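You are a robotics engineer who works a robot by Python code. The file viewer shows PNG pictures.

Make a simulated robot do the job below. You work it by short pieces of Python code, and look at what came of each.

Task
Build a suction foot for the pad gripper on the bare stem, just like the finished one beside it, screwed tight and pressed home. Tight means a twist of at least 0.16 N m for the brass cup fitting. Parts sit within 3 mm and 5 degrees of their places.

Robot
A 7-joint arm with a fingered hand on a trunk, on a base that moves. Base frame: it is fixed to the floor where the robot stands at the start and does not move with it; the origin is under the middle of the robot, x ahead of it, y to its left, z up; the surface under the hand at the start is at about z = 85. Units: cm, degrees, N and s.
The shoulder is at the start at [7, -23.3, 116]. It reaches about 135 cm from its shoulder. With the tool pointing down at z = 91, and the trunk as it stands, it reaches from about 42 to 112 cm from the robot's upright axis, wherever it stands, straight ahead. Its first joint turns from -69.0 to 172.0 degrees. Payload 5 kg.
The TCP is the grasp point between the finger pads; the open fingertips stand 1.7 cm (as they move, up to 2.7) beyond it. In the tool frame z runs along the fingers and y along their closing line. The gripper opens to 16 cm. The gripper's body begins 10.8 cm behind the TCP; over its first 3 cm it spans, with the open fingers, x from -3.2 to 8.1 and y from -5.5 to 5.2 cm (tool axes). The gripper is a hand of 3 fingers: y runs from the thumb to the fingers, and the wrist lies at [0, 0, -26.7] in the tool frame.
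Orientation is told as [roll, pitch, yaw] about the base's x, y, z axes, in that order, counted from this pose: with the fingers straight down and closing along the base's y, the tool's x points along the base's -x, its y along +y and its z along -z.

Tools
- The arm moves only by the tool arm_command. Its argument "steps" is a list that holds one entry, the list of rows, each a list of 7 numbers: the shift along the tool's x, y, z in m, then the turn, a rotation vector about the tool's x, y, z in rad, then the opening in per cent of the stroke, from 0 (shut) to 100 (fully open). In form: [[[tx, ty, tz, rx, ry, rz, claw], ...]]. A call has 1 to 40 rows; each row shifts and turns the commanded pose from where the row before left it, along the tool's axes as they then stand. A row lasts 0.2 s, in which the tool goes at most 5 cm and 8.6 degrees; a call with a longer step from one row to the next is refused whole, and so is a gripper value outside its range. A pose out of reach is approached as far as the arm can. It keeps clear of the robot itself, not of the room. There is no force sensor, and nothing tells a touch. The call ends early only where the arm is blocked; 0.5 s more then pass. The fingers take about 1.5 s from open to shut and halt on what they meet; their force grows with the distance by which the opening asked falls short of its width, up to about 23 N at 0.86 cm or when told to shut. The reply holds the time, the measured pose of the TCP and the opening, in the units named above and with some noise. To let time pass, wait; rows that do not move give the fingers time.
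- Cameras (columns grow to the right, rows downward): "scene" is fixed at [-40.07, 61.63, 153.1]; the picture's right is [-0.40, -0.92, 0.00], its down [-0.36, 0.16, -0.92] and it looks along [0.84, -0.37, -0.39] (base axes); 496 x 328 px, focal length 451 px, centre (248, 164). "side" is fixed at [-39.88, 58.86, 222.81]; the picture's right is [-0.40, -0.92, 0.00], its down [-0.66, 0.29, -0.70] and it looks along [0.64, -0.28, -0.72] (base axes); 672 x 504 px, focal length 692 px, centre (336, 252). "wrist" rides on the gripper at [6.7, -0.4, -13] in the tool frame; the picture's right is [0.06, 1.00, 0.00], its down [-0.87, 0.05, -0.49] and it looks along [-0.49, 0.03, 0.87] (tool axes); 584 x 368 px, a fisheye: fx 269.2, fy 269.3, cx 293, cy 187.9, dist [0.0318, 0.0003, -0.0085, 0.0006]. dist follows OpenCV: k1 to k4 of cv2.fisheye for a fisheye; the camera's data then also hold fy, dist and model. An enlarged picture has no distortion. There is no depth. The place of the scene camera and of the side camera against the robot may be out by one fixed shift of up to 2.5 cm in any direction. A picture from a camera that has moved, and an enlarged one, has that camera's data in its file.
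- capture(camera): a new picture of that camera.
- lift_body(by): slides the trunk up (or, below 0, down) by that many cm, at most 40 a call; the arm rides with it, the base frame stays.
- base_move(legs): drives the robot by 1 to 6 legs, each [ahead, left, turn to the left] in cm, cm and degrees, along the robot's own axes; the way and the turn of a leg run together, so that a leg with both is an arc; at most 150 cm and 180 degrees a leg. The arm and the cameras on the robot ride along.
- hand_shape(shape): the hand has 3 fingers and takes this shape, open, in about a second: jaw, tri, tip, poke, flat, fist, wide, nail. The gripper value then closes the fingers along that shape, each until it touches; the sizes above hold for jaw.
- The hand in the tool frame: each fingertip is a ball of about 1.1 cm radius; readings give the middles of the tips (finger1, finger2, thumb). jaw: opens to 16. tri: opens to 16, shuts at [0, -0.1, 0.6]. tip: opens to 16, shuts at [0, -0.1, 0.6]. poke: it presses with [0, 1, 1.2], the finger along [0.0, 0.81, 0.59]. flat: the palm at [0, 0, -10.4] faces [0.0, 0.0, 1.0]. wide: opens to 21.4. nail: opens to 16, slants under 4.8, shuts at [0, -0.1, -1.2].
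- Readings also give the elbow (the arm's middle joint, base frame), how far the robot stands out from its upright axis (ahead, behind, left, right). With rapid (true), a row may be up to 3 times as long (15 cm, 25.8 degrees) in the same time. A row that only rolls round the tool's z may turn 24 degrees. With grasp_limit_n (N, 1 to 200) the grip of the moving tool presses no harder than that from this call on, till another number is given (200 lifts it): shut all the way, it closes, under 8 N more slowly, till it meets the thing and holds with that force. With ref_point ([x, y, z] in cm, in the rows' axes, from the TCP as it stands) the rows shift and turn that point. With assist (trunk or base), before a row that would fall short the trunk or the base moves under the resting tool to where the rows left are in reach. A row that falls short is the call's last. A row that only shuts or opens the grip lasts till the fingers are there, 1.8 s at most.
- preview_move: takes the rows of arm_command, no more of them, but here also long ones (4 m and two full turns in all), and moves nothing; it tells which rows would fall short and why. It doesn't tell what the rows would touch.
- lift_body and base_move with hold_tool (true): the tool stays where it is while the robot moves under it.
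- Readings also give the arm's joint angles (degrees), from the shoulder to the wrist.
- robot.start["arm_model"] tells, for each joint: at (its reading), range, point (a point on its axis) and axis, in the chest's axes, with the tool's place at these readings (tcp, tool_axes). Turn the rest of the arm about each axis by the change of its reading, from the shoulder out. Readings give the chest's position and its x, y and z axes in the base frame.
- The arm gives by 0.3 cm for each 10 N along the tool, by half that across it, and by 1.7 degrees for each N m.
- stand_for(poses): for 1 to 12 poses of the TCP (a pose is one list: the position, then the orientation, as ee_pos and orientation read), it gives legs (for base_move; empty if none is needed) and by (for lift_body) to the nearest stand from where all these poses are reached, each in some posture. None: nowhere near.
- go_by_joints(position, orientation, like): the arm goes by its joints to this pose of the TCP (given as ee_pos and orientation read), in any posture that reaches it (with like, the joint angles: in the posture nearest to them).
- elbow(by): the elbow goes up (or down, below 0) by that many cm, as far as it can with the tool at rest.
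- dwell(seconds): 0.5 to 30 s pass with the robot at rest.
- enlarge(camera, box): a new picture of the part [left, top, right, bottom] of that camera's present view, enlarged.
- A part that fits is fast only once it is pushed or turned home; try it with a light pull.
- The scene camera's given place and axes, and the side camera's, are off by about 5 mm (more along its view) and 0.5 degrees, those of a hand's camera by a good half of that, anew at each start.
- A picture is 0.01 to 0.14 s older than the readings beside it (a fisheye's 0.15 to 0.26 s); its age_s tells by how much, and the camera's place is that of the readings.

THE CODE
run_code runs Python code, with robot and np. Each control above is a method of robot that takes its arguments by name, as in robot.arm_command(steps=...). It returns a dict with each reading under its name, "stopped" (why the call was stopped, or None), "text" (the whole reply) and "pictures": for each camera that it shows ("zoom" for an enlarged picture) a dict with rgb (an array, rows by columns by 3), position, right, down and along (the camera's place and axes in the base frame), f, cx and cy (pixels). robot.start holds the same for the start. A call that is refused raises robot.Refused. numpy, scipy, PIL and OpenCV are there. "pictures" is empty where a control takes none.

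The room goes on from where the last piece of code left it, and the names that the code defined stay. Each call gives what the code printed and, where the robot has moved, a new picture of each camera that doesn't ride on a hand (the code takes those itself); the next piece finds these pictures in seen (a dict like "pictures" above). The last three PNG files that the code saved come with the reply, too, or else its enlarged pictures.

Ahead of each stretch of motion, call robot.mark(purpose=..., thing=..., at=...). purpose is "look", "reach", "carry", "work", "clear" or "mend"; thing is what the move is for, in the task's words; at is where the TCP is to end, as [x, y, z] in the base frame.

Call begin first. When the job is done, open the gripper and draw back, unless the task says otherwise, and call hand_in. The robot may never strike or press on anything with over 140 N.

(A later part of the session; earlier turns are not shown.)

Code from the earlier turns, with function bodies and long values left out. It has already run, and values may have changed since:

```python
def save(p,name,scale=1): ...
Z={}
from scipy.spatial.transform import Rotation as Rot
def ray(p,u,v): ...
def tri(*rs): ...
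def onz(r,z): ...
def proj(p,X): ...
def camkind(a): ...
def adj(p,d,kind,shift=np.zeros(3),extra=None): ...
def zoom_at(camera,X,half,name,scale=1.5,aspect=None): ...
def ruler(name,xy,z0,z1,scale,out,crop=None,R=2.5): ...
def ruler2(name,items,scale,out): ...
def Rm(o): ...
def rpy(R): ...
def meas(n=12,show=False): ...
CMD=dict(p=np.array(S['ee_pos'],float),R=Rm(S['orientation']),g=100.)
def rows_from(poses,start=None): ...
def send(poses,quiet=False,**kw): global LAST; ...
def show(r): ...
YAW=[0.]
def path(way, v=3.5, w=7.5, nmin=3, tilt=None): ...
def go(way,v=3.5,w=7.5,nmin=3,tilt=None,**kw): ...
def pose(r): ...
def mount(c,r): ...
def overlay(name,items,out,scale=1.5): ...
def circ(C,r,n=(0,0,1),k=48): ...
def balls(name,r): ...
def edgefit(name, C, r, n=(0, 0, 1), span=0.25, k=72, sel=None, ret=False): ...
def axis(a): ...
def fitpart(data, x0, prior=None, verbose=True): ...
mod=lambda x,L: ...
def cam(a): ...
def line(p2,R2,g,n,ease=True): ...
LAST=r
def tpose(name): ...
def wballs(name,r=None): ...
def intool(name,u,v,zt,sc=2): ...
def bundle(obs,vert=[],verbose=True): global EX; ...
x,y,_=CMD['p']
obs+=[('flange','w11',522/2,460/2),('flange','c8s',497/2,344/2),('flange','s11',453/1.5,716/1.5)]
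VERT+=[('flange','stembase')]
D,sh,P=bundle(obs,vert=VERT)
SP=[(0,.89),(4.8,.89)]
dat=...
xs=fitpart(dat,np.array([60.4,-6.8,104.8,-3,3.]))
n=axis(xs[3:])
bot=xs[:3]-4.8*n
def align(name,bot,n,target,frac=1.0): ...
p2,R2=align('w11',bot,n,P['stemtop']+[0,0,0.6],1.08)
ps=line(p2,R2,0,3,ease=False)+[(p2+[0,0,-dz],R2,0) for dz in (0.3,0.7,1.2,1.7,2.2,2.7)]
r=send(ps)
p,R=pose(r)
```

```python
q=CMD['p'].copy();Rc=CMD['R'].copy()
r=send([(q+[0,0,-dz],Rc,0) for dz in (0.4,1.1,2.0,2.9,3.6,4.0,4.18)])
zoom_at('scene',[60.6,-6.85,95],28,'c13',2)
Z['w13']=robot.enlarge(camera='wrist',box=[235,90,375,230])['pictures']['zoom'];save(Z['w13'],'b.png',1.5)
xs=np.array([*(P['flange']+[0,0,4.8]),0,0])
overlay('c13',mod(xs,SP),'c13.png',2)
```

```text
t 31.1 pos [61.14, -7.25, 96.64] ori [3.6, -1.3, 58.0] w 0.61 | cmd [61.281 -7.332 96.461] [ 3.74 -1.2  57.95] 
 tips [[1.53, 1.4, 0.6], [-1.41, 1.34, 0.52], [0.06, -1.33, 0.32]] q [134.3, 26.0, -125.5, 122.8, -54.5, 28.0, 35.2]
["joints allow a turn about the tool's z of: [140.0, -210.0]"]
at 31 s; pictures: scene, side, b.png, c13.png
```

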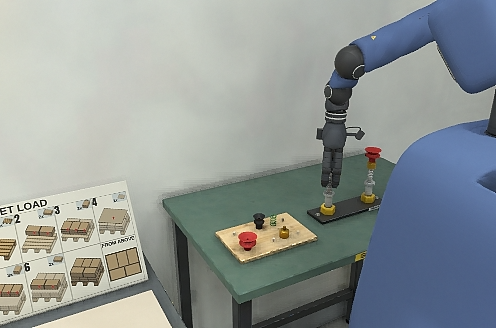

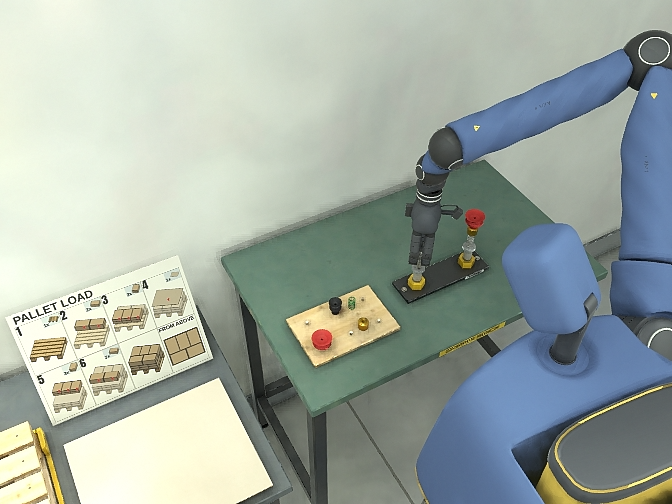

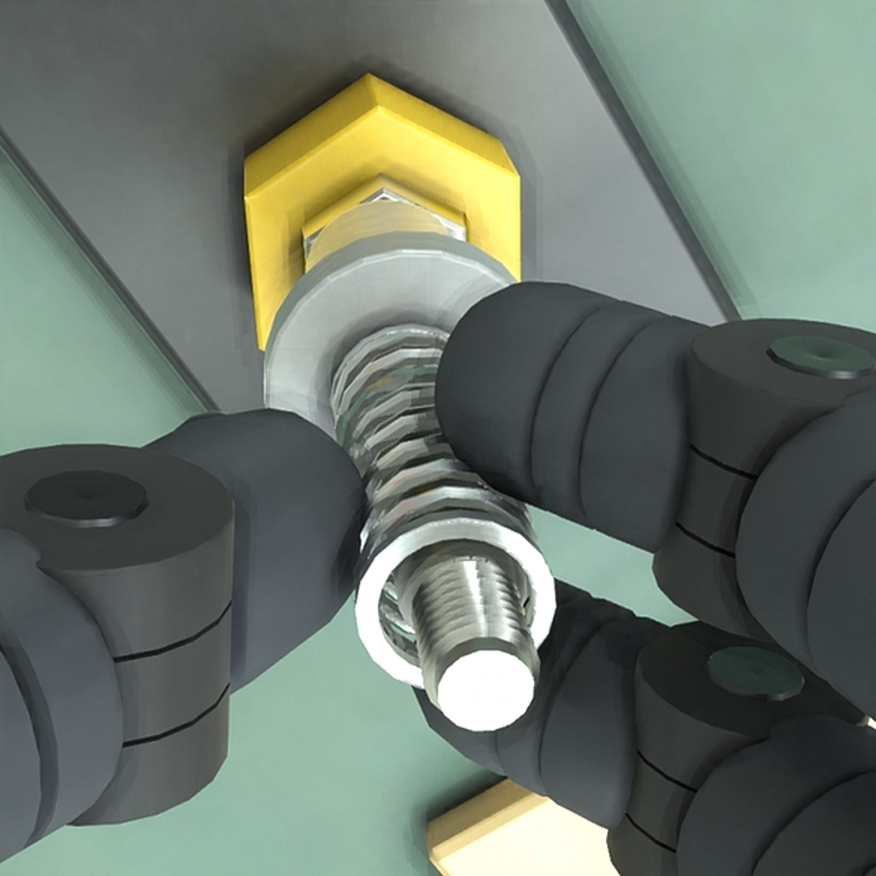

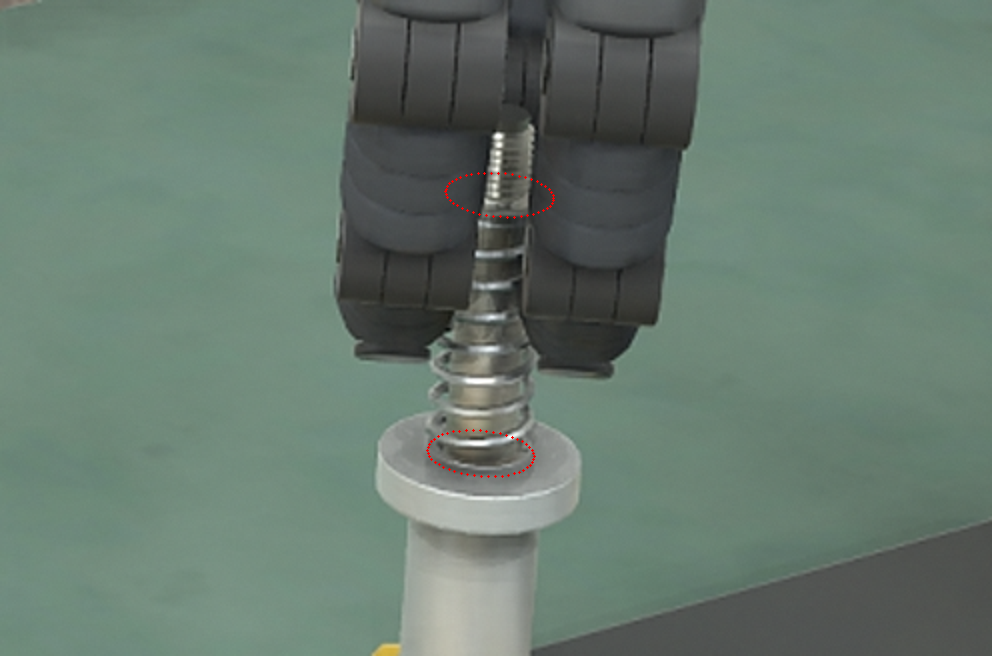

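```python
obs+=[('stemtop','w13',486/1.5,690/1.5),('flange','w12',512/2,542/2)]
robot.mark(purpose='clear',thing='silver spring',at=[61.2,-7.2,102])
q=CMD['p']+[0,0,-0.08]
r=send([(q,Rc,0),(q,Rc,21)],quiet=True)
show(r)
robot.mark(purpose='reach',thing='brass cup fitting',at=[54,12,87.9])
x,y,_=CMD['p']
r=go([([x-.1,y+.1,100],58,23),([60.7,-5.8,102.6],66,23),([56,6,99.5],102,23),([54.0,11.95,92.6],120,23)],v=3.0,tilt=[0,-0.1])
p,R=pose(r)
Z['w14']=robot.enlarge(camera='wrist',box=[195,60,395,260])['pictures']['zoom']
overlay('w14',[(circ(P['brass'],.33),'red'),(circ(P['brass']-[0,0,1.17],1.33),'red')]+wballs('w14'),'b.png',2)
zoom_at('scene',[60.65,-6.85,95],30,'c14s',2)
```

```text
t 32.3 pos [61.33, -7.22, 96.43] ori [3.6, -1.3, 58.0] w 3.29 | cmd [61.281 -7.332 96.381] [ 3.74 -1.2  57.95] 
 tips [[1.48, 2.67, 0.57], [-1.53, 2.7, 0.59], [0.08, -2.84, 0.47]] q [134.1, 26.0, -125.5, 122.8, -54.4, 27.8, 35.3]
["joints allow a turn about the tool's z of: [140.0, -210.0]"]
t 35.2 pos [53.88, 11.97, 92.47] ori [0.1, -0.3, 120.1] w 3.65 | cmd [54.   11.95 92.6 ] [  0.   -0.1 120. ] 
 tips [[1.54, 2.86, 0.6], [-1.51, 2.95, 0.6], [-0.03, -2.94, 0.41]] q [132.7, 4.2, -119.0, 121.7, -46.9, 24.2, -4.5]
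["joints allow a turn about the tool's z of: [180.0, -170.0]"]
at 35 s; pictures: scene, side, b.png, c14s.png
```

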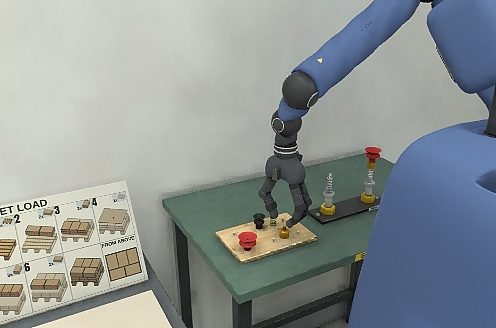

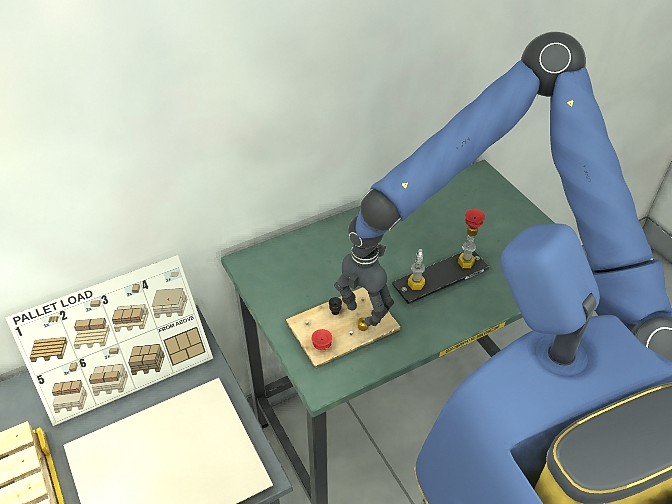

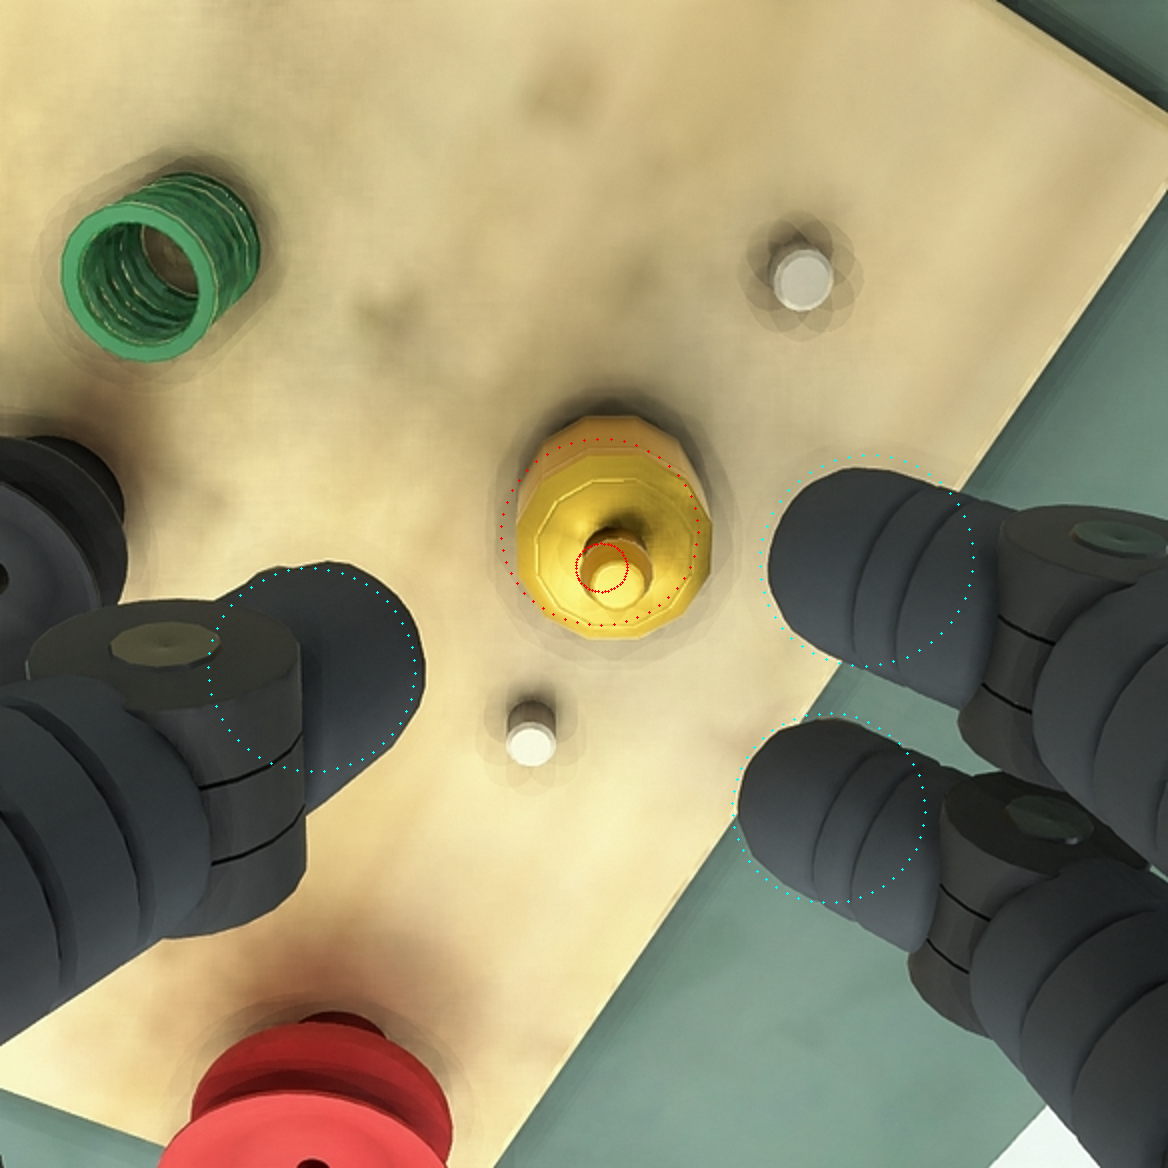

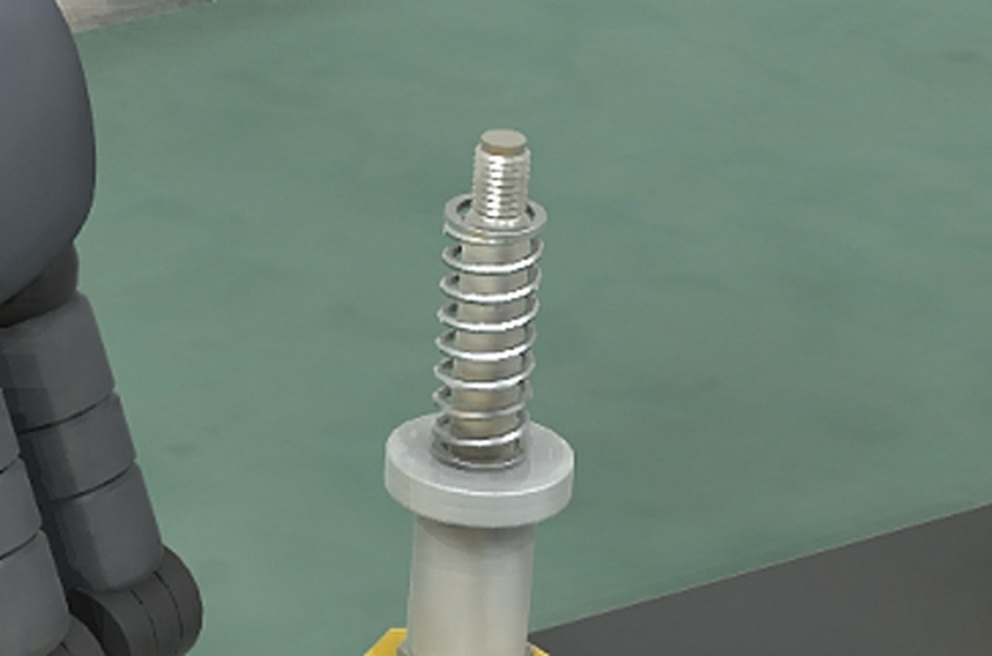

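```python
obs+=[('brass','w14',618/2,584/2),('peg1','w14',531/2,745/2),('peg2','w14',803/2,281/2),('green','w14',138/2,283/2)]
D,sh,P=bundle(obs,vert=VERT)
p,R=tpose('w14');print('pose',p,rpy(R),'brass in tool',R.T@(P['brass']-p))
tgt=P['brass']-Rm([0,0,120])@[-0.03,0.42,0];tgt[2]=87.95
off=p-CMD['p'];print(tgt,off)
c=tgt-off*[1,1,0]-[0,0,0.05]
r=go([(c,120,21)],v=2.0)
Z['w15']=robot.enlarge(camera='wrist',box=[215,100,385,270])['pictures']['zoom']
overlay('w15',[(circ(P['brass'],.33),'red'),(circ(P['brass']-[0,0,1.17],1.33),'red')]+wballs('w15'),'b.png',2)
zoom_at('scene',P['brass']-[0,0,1],26,'c15',2);overlay('c15',balls('c15',LAST),'c15.png',2)
```

```text
cost 50.2 D {'wrist': array([-0.192, -0.015, -0.461, -0.185,  0.21 , -0.148]), 'scene': array([ 0.055,  0.165, -0.429,  0.331, -0.472,  0.03 ]), 'side': array([-0.16 , -0.056,  0.026, -0.227,  0.129, -0.028])} sh [-1.041  1.488 -0.495] sd wrist [0.069 0.079 0.097 0.109 0.111 0.127]
brass [53.52  11.726 89.102] [0.065 0.067 0.089]
bush [59.785 24.194 89.983] [0.075 0.079 0.077]
fhole [ 62.024 -22.87  102.532] [0.078 0.069 0.15 ]
ftop [ 62.026 -22.875 103.255] [0.083 0.072 0.151]
redhole [51.785 23.487 88.974] [0.075 0.078 0.087]
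spr [61.227  8.221 90.72 ] [0.062 0.065 0.09 ]
sprbot [61.222  8.219 85.905] [0.068 0.068 0.1  ]
stembase [60.539 -6.894 88.557] [0.064 0.061 0.11 ]
stemtop [60.551 -6.868 98.788] [0.062 0.061 0.11 ]
pose [54.009 11.915 92.717] [  0.045  -0.103 119.952] brass in tool [-0.073  0.515  3.616]
[53.898 11.91  87.95 ] [ 0.009 -0.035  0.117]
t 36.6 pos [53.69, 12.13, 88.05] ori [-0.1, -0.2, 120.1] w 3.42 | cmd [53.89  11.945 87.9  ] [  0.   -0.1 120. ] 
 tips [[1.54, 2.86, 0.6], [-1.53, 2.69, 0.62], [0.01, -2.83, 0.51]] q [129.4, 2.5, -121.3, 121.8, -45.8, 19.8, -4.1]
["joints allow a turn about the tool's z of: [180.0, -170.0]"]
at 37 s; pictures: scene, side, b.png, c15.png
```

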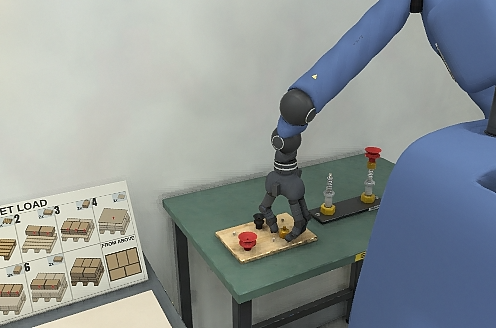

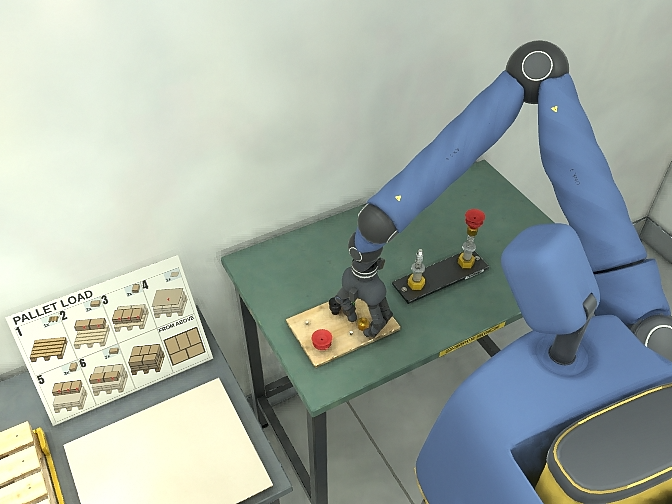

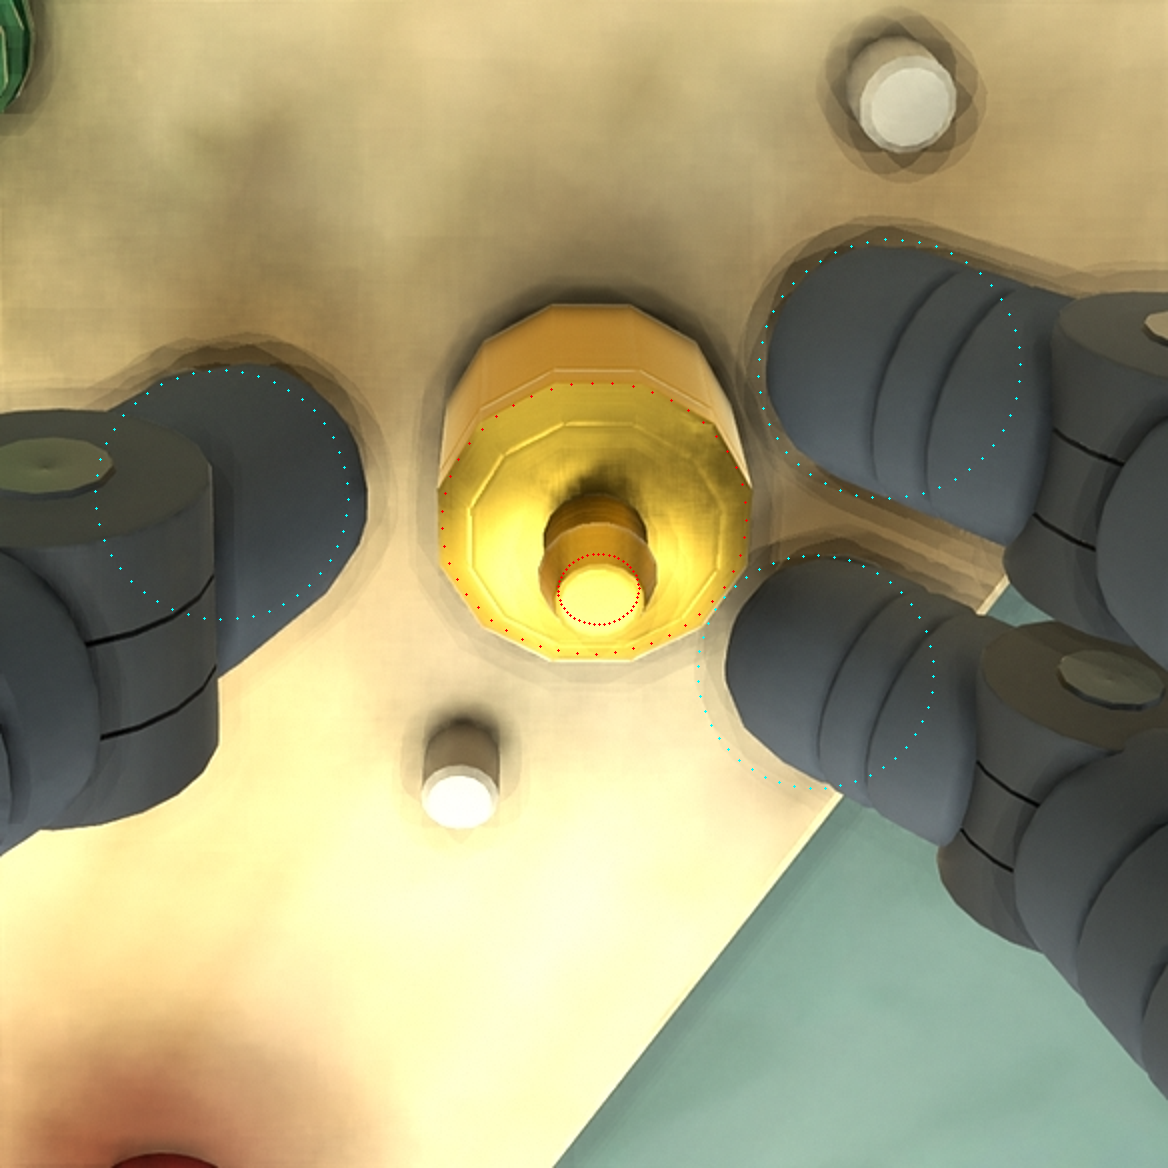

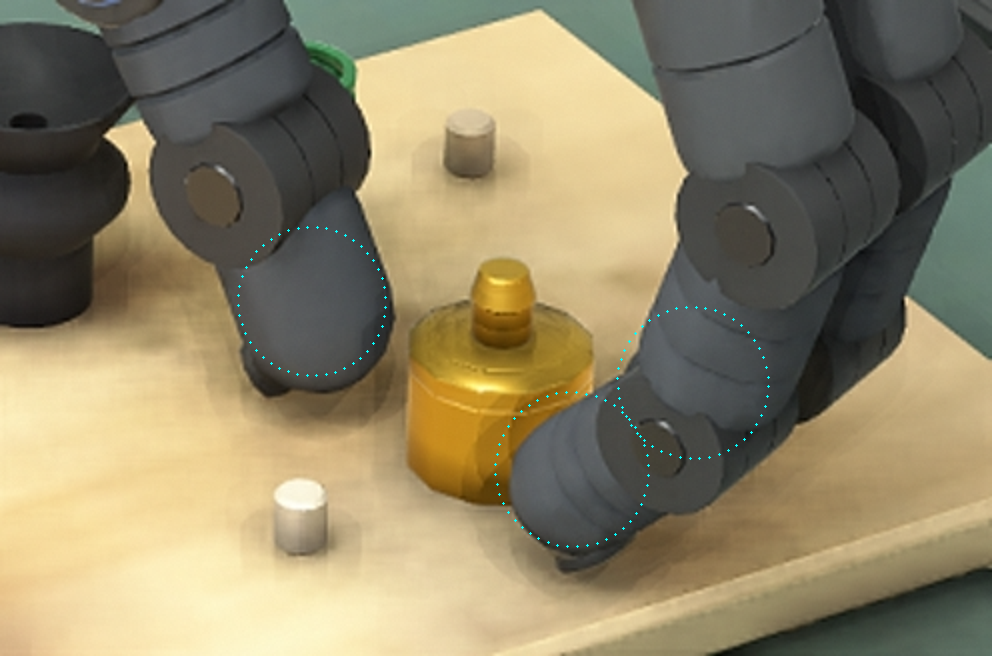

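```python
obs+=[('brass','w15',599/2,600/2),('peg1','w15',460/2,801/2),('peg2','w15',907/2,102/2)]
D,sh,P=bundle(obs,vert=VERT)
p,R=tpose('w15');print('pose',p,rpy(R),'brass top in tool',R.T@(P['brass']-p), intool('w15',595,521,0.1))
```

```text
cost 55.5 D {'wrist': array([-0.196, -0.038, -0.394, -0.187,  0.235, -0.138]), 'scene': array([ 0.048,  0.156, -0.432,  0.317, -0.474,  0.041]), 'side': array([-0.149, -0.055,  0.075, -0.252,  0.12 , -0.02 ])} sh [-0.929  1.401 -0.543] sd wrist [0.065 0.077 0.094 0.109 0.11  0.126]
brass [53.522 11.716 89.106] [0.059 0.062 0.089]
bush [59.782 24.167 89.986] [0.071 0.075 0.077]
fhole [ 62.022 -22.852 102.507] [0.075 0.065 0.149]
ftop [ 62.023 -22.857 103.23 ] [0.079 0.069 0.15 ]
redhole [51.794 23.462 88.978] [0.07  0.074 0.087]
spr [61.223  8.216 90.719] [0.057 0.061 0.09 ]
sprbot [61.217  8.213 85.908] [0.064 0.064 0.1  ]
stembase [60.537 -6.888 88.551] [0.059 0.056 0.11 ]
stemtop [60.55  -6.866 98.77 ] [0.057 0.056 0.11 ]
pose [53.859 12.016 88.052] [ -0.027  -0.123 120.1  ] brass top in tool [ 0.089  0.442 -1.054] [0.206 0.44  0.1  ]
at 37 s; pictures: none, as the robot has not moved
```

```python
p1=CMD['p']+CMD['R']@[0.11,0.0,0.08]
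r=send([(p1,CMD['R'],19),(p1,CMD['R'],0)],grasp_limit_n=14)
Z['w16']=robot.enlarge(camera='wrist',box=[215,100,385,270])['pictures']['zoom']
overlay('w16',[(circ(P['brass'],.33),'red'),(circ(P['brass']-[0,0,1.17],1.33),'red')]+wballs('w16'),'b.png',2)
zoom_at('scene',P['brass']-[0,0,1],26,'c16',2)
```

```text
t 37.5 pos [53.8, 11.94, 87.83] ori [-0.1, -0.3, 120.1] w 2.52 | cmd [53.945 11.849 87.82 ] [  0.   -0.1 120. ] 
 tips [[1.55, 1.98, 0.48], [-1.57, 2.03, 0.54], [0.08, -1.89, 0.3]] q [129.3, 2.6, -121.4, 121.8, -45.8, 19.6, -4.2]
["joints allow a turn about the tool's z of: [180.0, -170.0]"]
at 37 s; pictures: scene, side, b.png, c16.png
```

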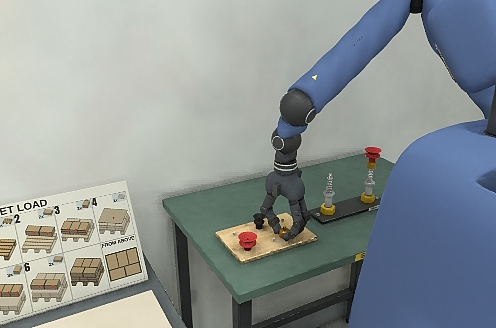

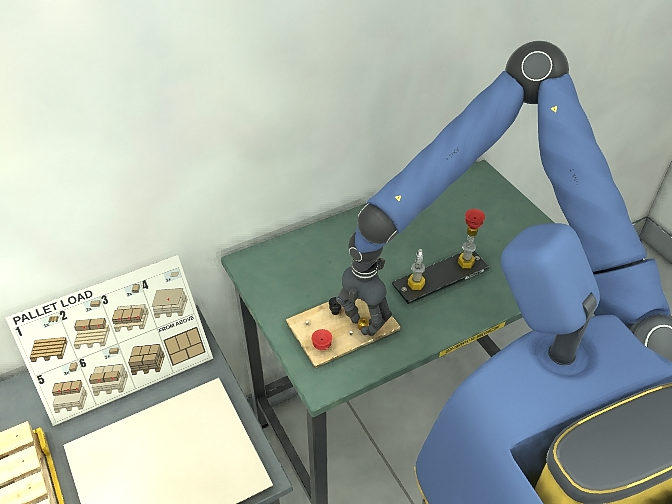

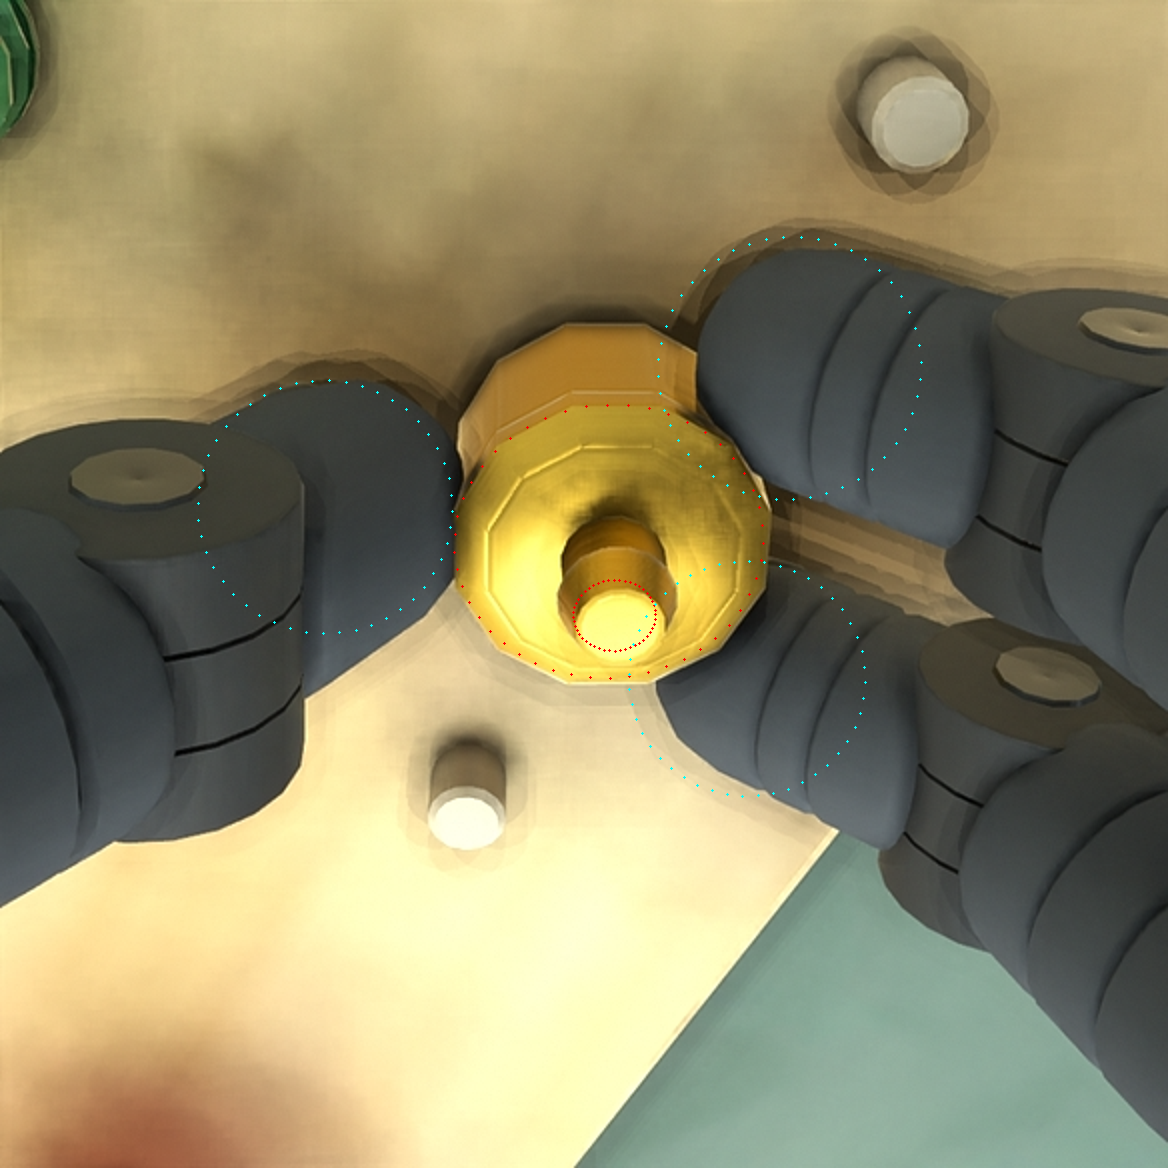

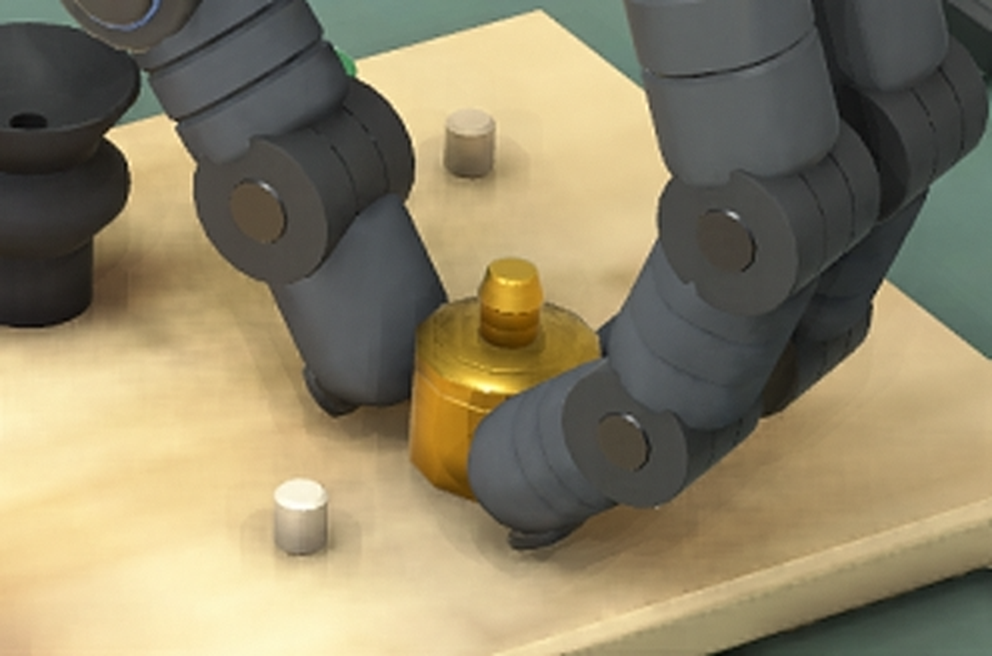

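```python
robot.mark(purpose='carry',thing='brass cup fitting',at=[60.1,-6.65,100.2])
x,y,_=CMD['p']
fin=P['stemtop']-Rm([0,0,245])@[0,0.52,0];fin[2]=101.9
r=go([([x,y,90],120,0),([55.5,7.5,98.5],155,0),([58.8,-2,102.8],205,0),(fin,245,0)],v=2.6)
p,R=pose(r)
zoom_at('scene',p+[0,0,-1.5],26,'c17',2)
zoom_at('side',p+[0,0,-1.5],36,'s17',1.5)
Z['w17']=robot.enlarge(camera='wrist',box=[235,80,375,220])['pictures']['zoom']
overlay('w17',[(circ(P['stemtop'],.4),'lime'),(circ(P['flange'],1.7),'lime')]+wballs('w17'),'b.png',2)
```

```text
t 42.8 pos [59.97, -6.51, 101.98] ori [0.1, -0.1, -114.9] w 2.22 | cmd [ 60.079  -6.646 101.9  ] [   0.    -0.1 -115. ] 
 tips [[1.52, 1.82, 0.46], [-1.5, 1.93, 0.51], [0.01, -1.78, 0.28]] q [143.7, 21.4, -129.1, 123.8, -50.5, 32.7, -148.4]
["joints allow a turn about the tool's z of: [320.0, -20.0]"]
at 43 s; pictures: scene, side, c17.png, s17.png, b.png
```

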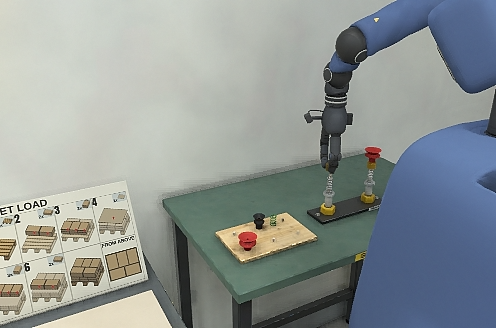

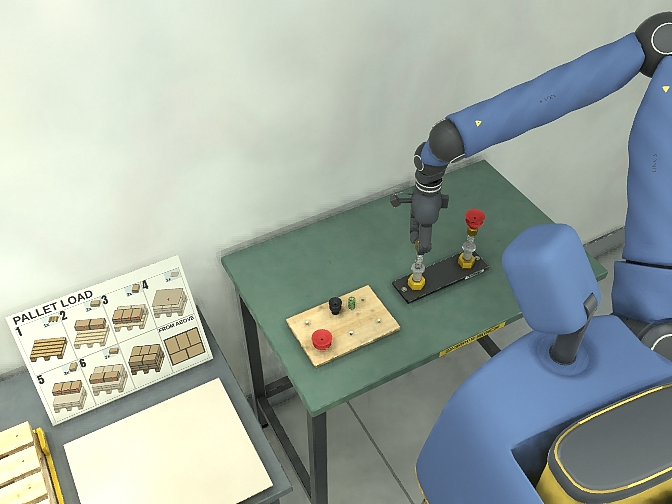

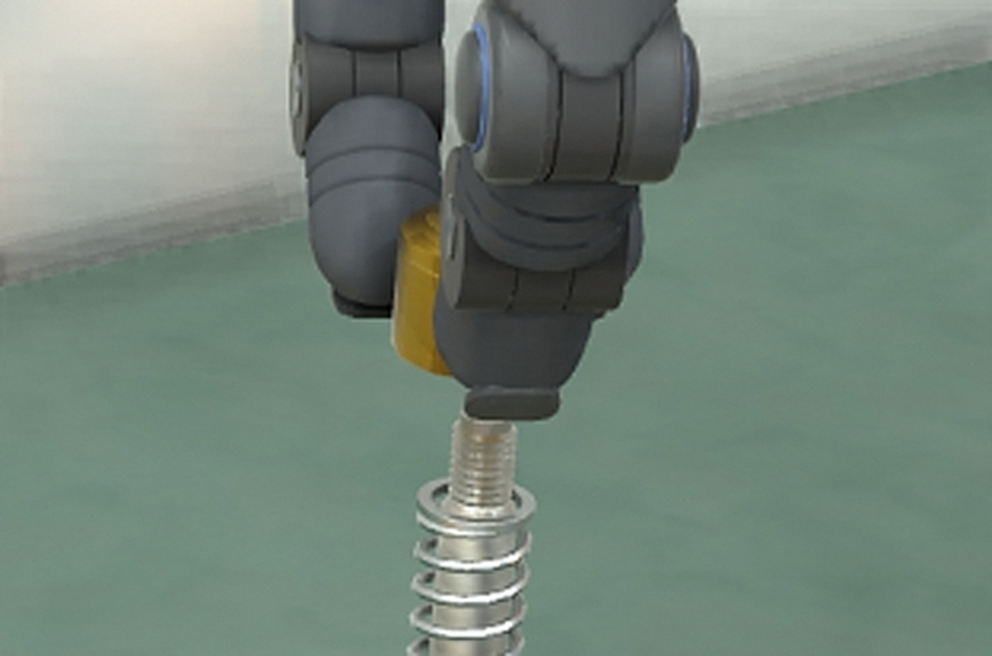

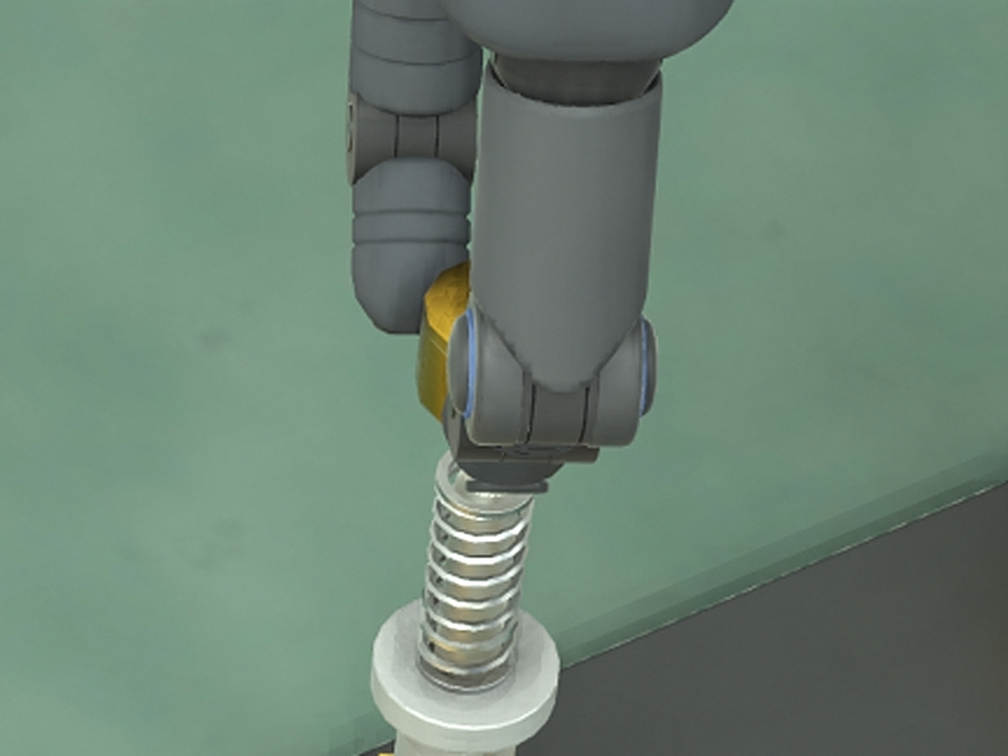

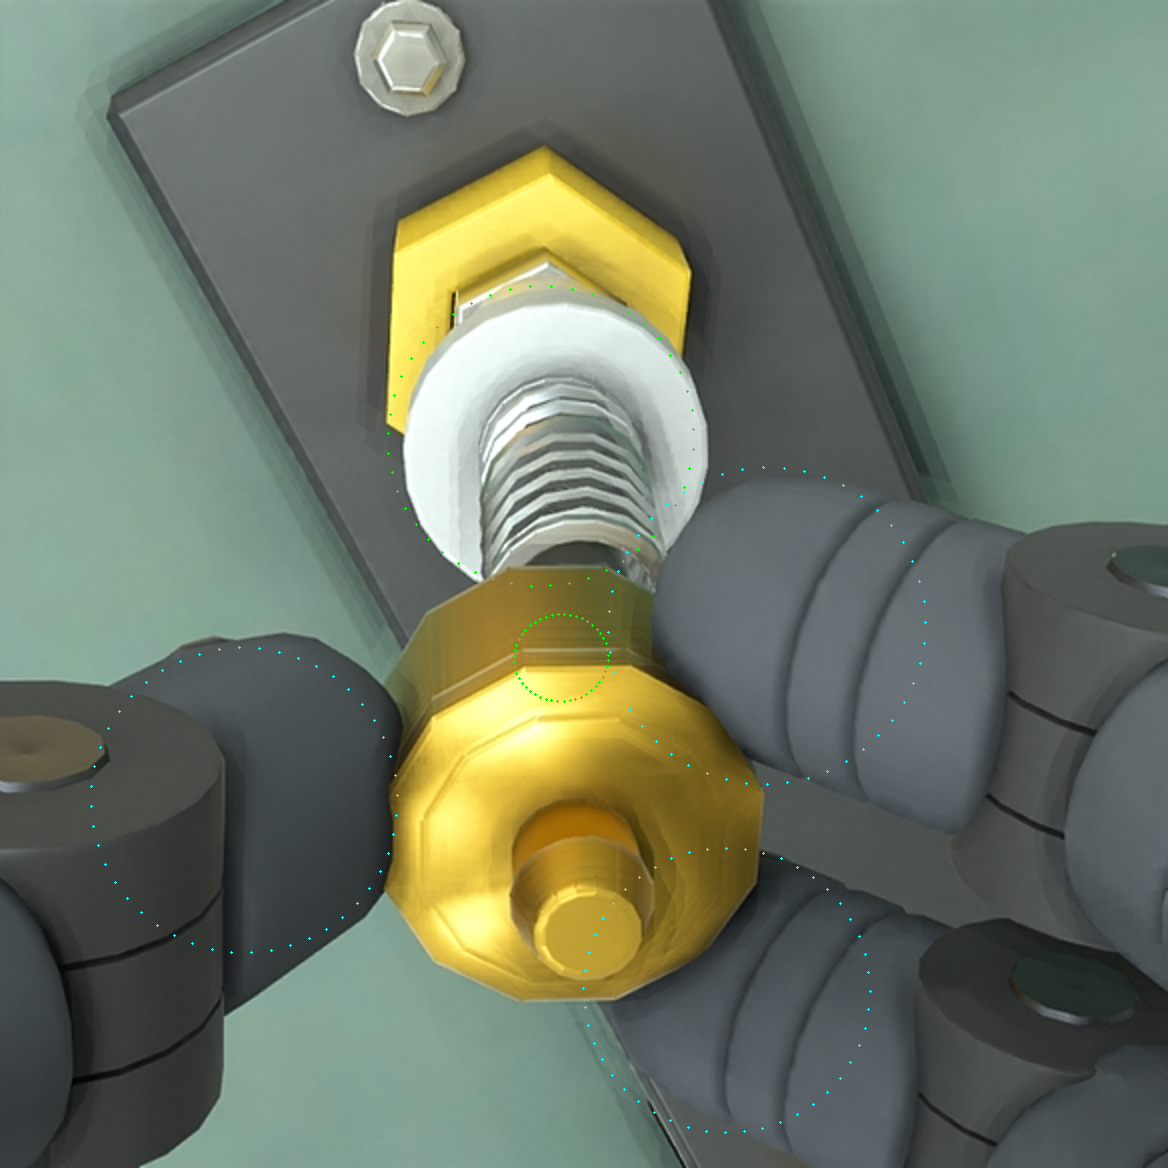

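```python
obs+=[('flange','w17',556/2,452/2),('screw','w17',409/2,56/2)]
D,sh,P=bundle(obs,vert=VERT)
RB=1.37;H1=1.25;H2=3.22
d15=[('w15',2,'pt',0,0,[(599,600)]),('w15',2,'circ',H1,RB,[(553,382),(640,382),(712,421),(751,490),(750,565),(632,659),(553,659),(482,625),(440,562),(440,487),(482,420)]),('w15',2,'circ',H2,RB,[(551,305),(630,304),(480,343),(697,342)]),('c15',2,'pt',0,0,[(503,268)]),('c15',2,'side',0,1.35,[(408,455),(409,350),(593,350)])]
x15=fitpart(d15,np.array([*P['brass'],0,0.]))
d17=[('w17',2,'pt',0,0,[(589,934)]),('w17',2,'circ',H1,RB,[(525,668),(625,668),(712,715),(762,792),(700,955),(618,997),(524,997),(437,955),(386,880),(392,790),(440,714)]),('w17',2,'circ',H2,RB,[(508,568),(605,568),(429,612)]),
('c17',2,'side',0,1.35,[(392,340),(399,235)]),('c17',2,'circ',H2,RB,[(402,358),(440,374)]),('s17',1.5,'side',0,1.35,[(417,375),(424,305)])]
xf=fitpart(d17,np.array([60.5,-6.8,103.2,0,0.]))
p,R=tpose('w17');n=axis(xf[3:]);bot=xf[:3]-H2*n;print('tcp',p,rpy(R),'top in tool',R.T@(xf[:3]-p),'bot in tool',R.T@(bot-p),'axis',R.T@n,'bottom',bot,'off',bot-P['stemtop'])
BR=[(0,.35),(H1,RB),(H2,RB)]
overlay('w17',[(circ(P['stemtop'],.4),'lime'),(circ(P['flange'],1.7),'lime')]+mod(xf,BR),'b.png',2)
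overlay('c17',[(circ(P['stemtop'],.4),'lime')]+mod(xf,BR),'a.png',2)
```

```text
cost 57.8 D {'wrist': array([-0.234, -0.048, -0.416, -0.149,  0.22 , -0.085]), 'scene': array([ 0.055,  0.154, -0.413,  0.329, -0.416,  0.051]), 'side': array([-0.169, -0.05 ,  0.058, -0.234,  0.173,  0.007])} sh [-0.888  1.512 -0.547] sd wrist [0.053 0.072 0.091 0.103 0.105 0.123]
brass [53.552 11.689 89.108] [0.047 0.05  0.088]
bush [59.824 24.137 89.986] [0.06  0.065 0.077]
fhole [ 62.025 -22.898 102.519] [0.062 0.056 0.145]
ftop [ 62.027 -22.903 103.243] [0.067 0.06  0.146]
redhole [51.832 23.439 88.979] [0.061 0.065 0.087]
spr [61.252  8.181 90.723] [0.044 0.047 0.09 ]
sprbot [61.246  8.176 85.912] [0.052 0.051 0.1  ]
stembase [60.556 -6.932 88.553] [0.042 0.041 0.108]
stemtop [60.569 -6.907 98.776] [0.042 0.042 0.108]
fit [53.563 11.695 89.113  0.169  0.345] rms 0.023 [ 0.    0.02  0.01  0.03  0.04  0.04  0.03  0.06  0.02  0.01  0.02  0.02  0.01  0.02 -0.01  0.    0.02  0.02  0.01  0.    0.02  0.    0.02 -0.02]
fit [ 60.473  -6.773 103.312   0.766  -1.668] rms 0.036 [-0.04 -0.01  0.01  0.01 -0.   -0.03 -0.    0.01  0.03  0.01  0.01  0.02 -0.01  0.01 -0.03 -0.05  0.    0.03  0.06  0.09  0.08  0.    0.06]
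tcp [ 59.944  -6.538 102.035] [   0.102   -0.023 -115.16 ] top in tool [ 0.012  0.581 -1.276] bot in tool [0.079 0.497 1.942] axis [-0.021  0.026 -0.999] bottom [ 60.43   -6.68  100.094] off [-0.138  0.227  1.317]
at 43 s; pictures: b.png, a.png
```

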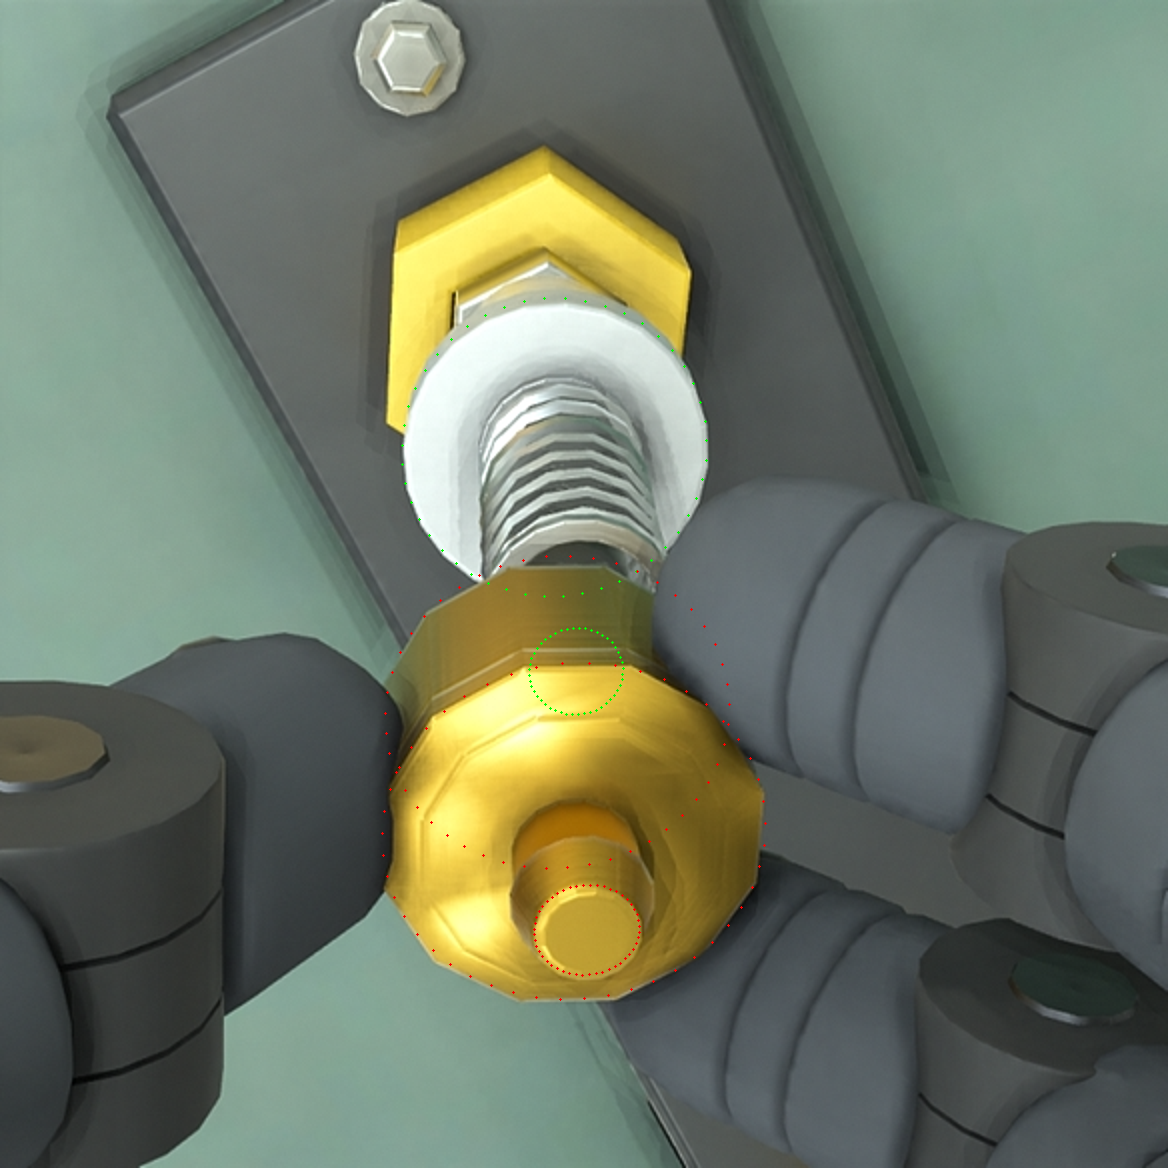

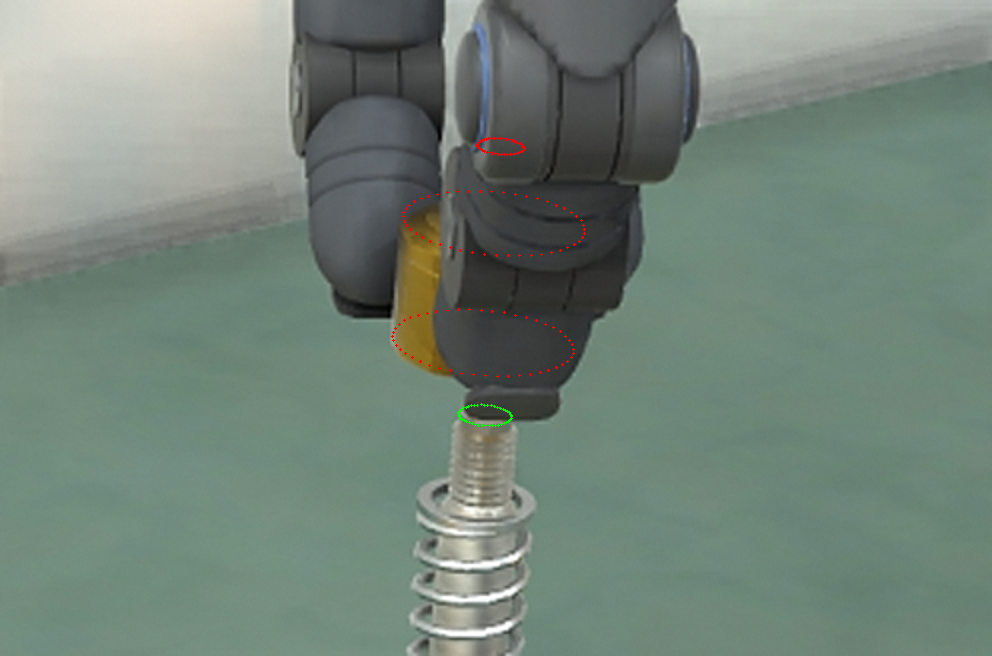

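```python
p2=CMD['p']+[0.13,-0.21,-1.15]
r=send(line(p2,CMD['R'],0,4))
p,R=pose(r)
zoom_at('scene',[60.57,-6.9,100.3],26,'c18',2)
Z['w18']=robot.enlarge(camera='wrist',box=[235,80,375,220])['pictures']['zoom']
p,R=tpose('w18');print(p)
TOPT=np.array([0.04,0.581,-1.276]);AXT=np.array([-0.01,0.026,-1]);AXT/=np.linalg.norm(AXT)
def held(name,top=None,ax=None):
    p,R=tpose(name);n=R@(AXT if ax is None else ax);return np.array([*(p+R@(TOPT if top is None else top)),*np.degrees(np.arctan(n[:2]/n[2]))])
xf=held('w18');print('off',xf[:3]-H2*axis(xf[3:])-P['stemtop'])
overlay('w18',[(circ(P['stemtop'],.4),'lime'),(circ(P['flange'],1.7),'lime')]+mod(xf,BR),'b.png',2)
overlay('c18',[(circ(P['stemtop'],.4),'lime')]+mod(np.array([*(P['stemtop']+[0,0,H2+.17]),0,0]),BR),'c18.png',2)
```

```text
t 43.9 pos [60.13, -6.59, 100.8] ori [0.1, 0.0, -114.9] w 2.22 | cmd [ 60.209  -6.856 100.75 ] [   0.    -0.1 -115. ] 
 tips [[1.52, 1.82, 0.46], [-1.5, 1.93, 0.51], [0.01, -1.78, 0.28]] q [143.1, 21.2, -129.9, 124.1, -49.7, 31.5, -148.3]
["joints allow a turn about the tool's z of: [320.0, -20.0]"]
[ 60.143  -6.653 100.818]
off [0.057 0.109 0.099]
at 44 s; pictures: scene, side, b.png, c18.png
```

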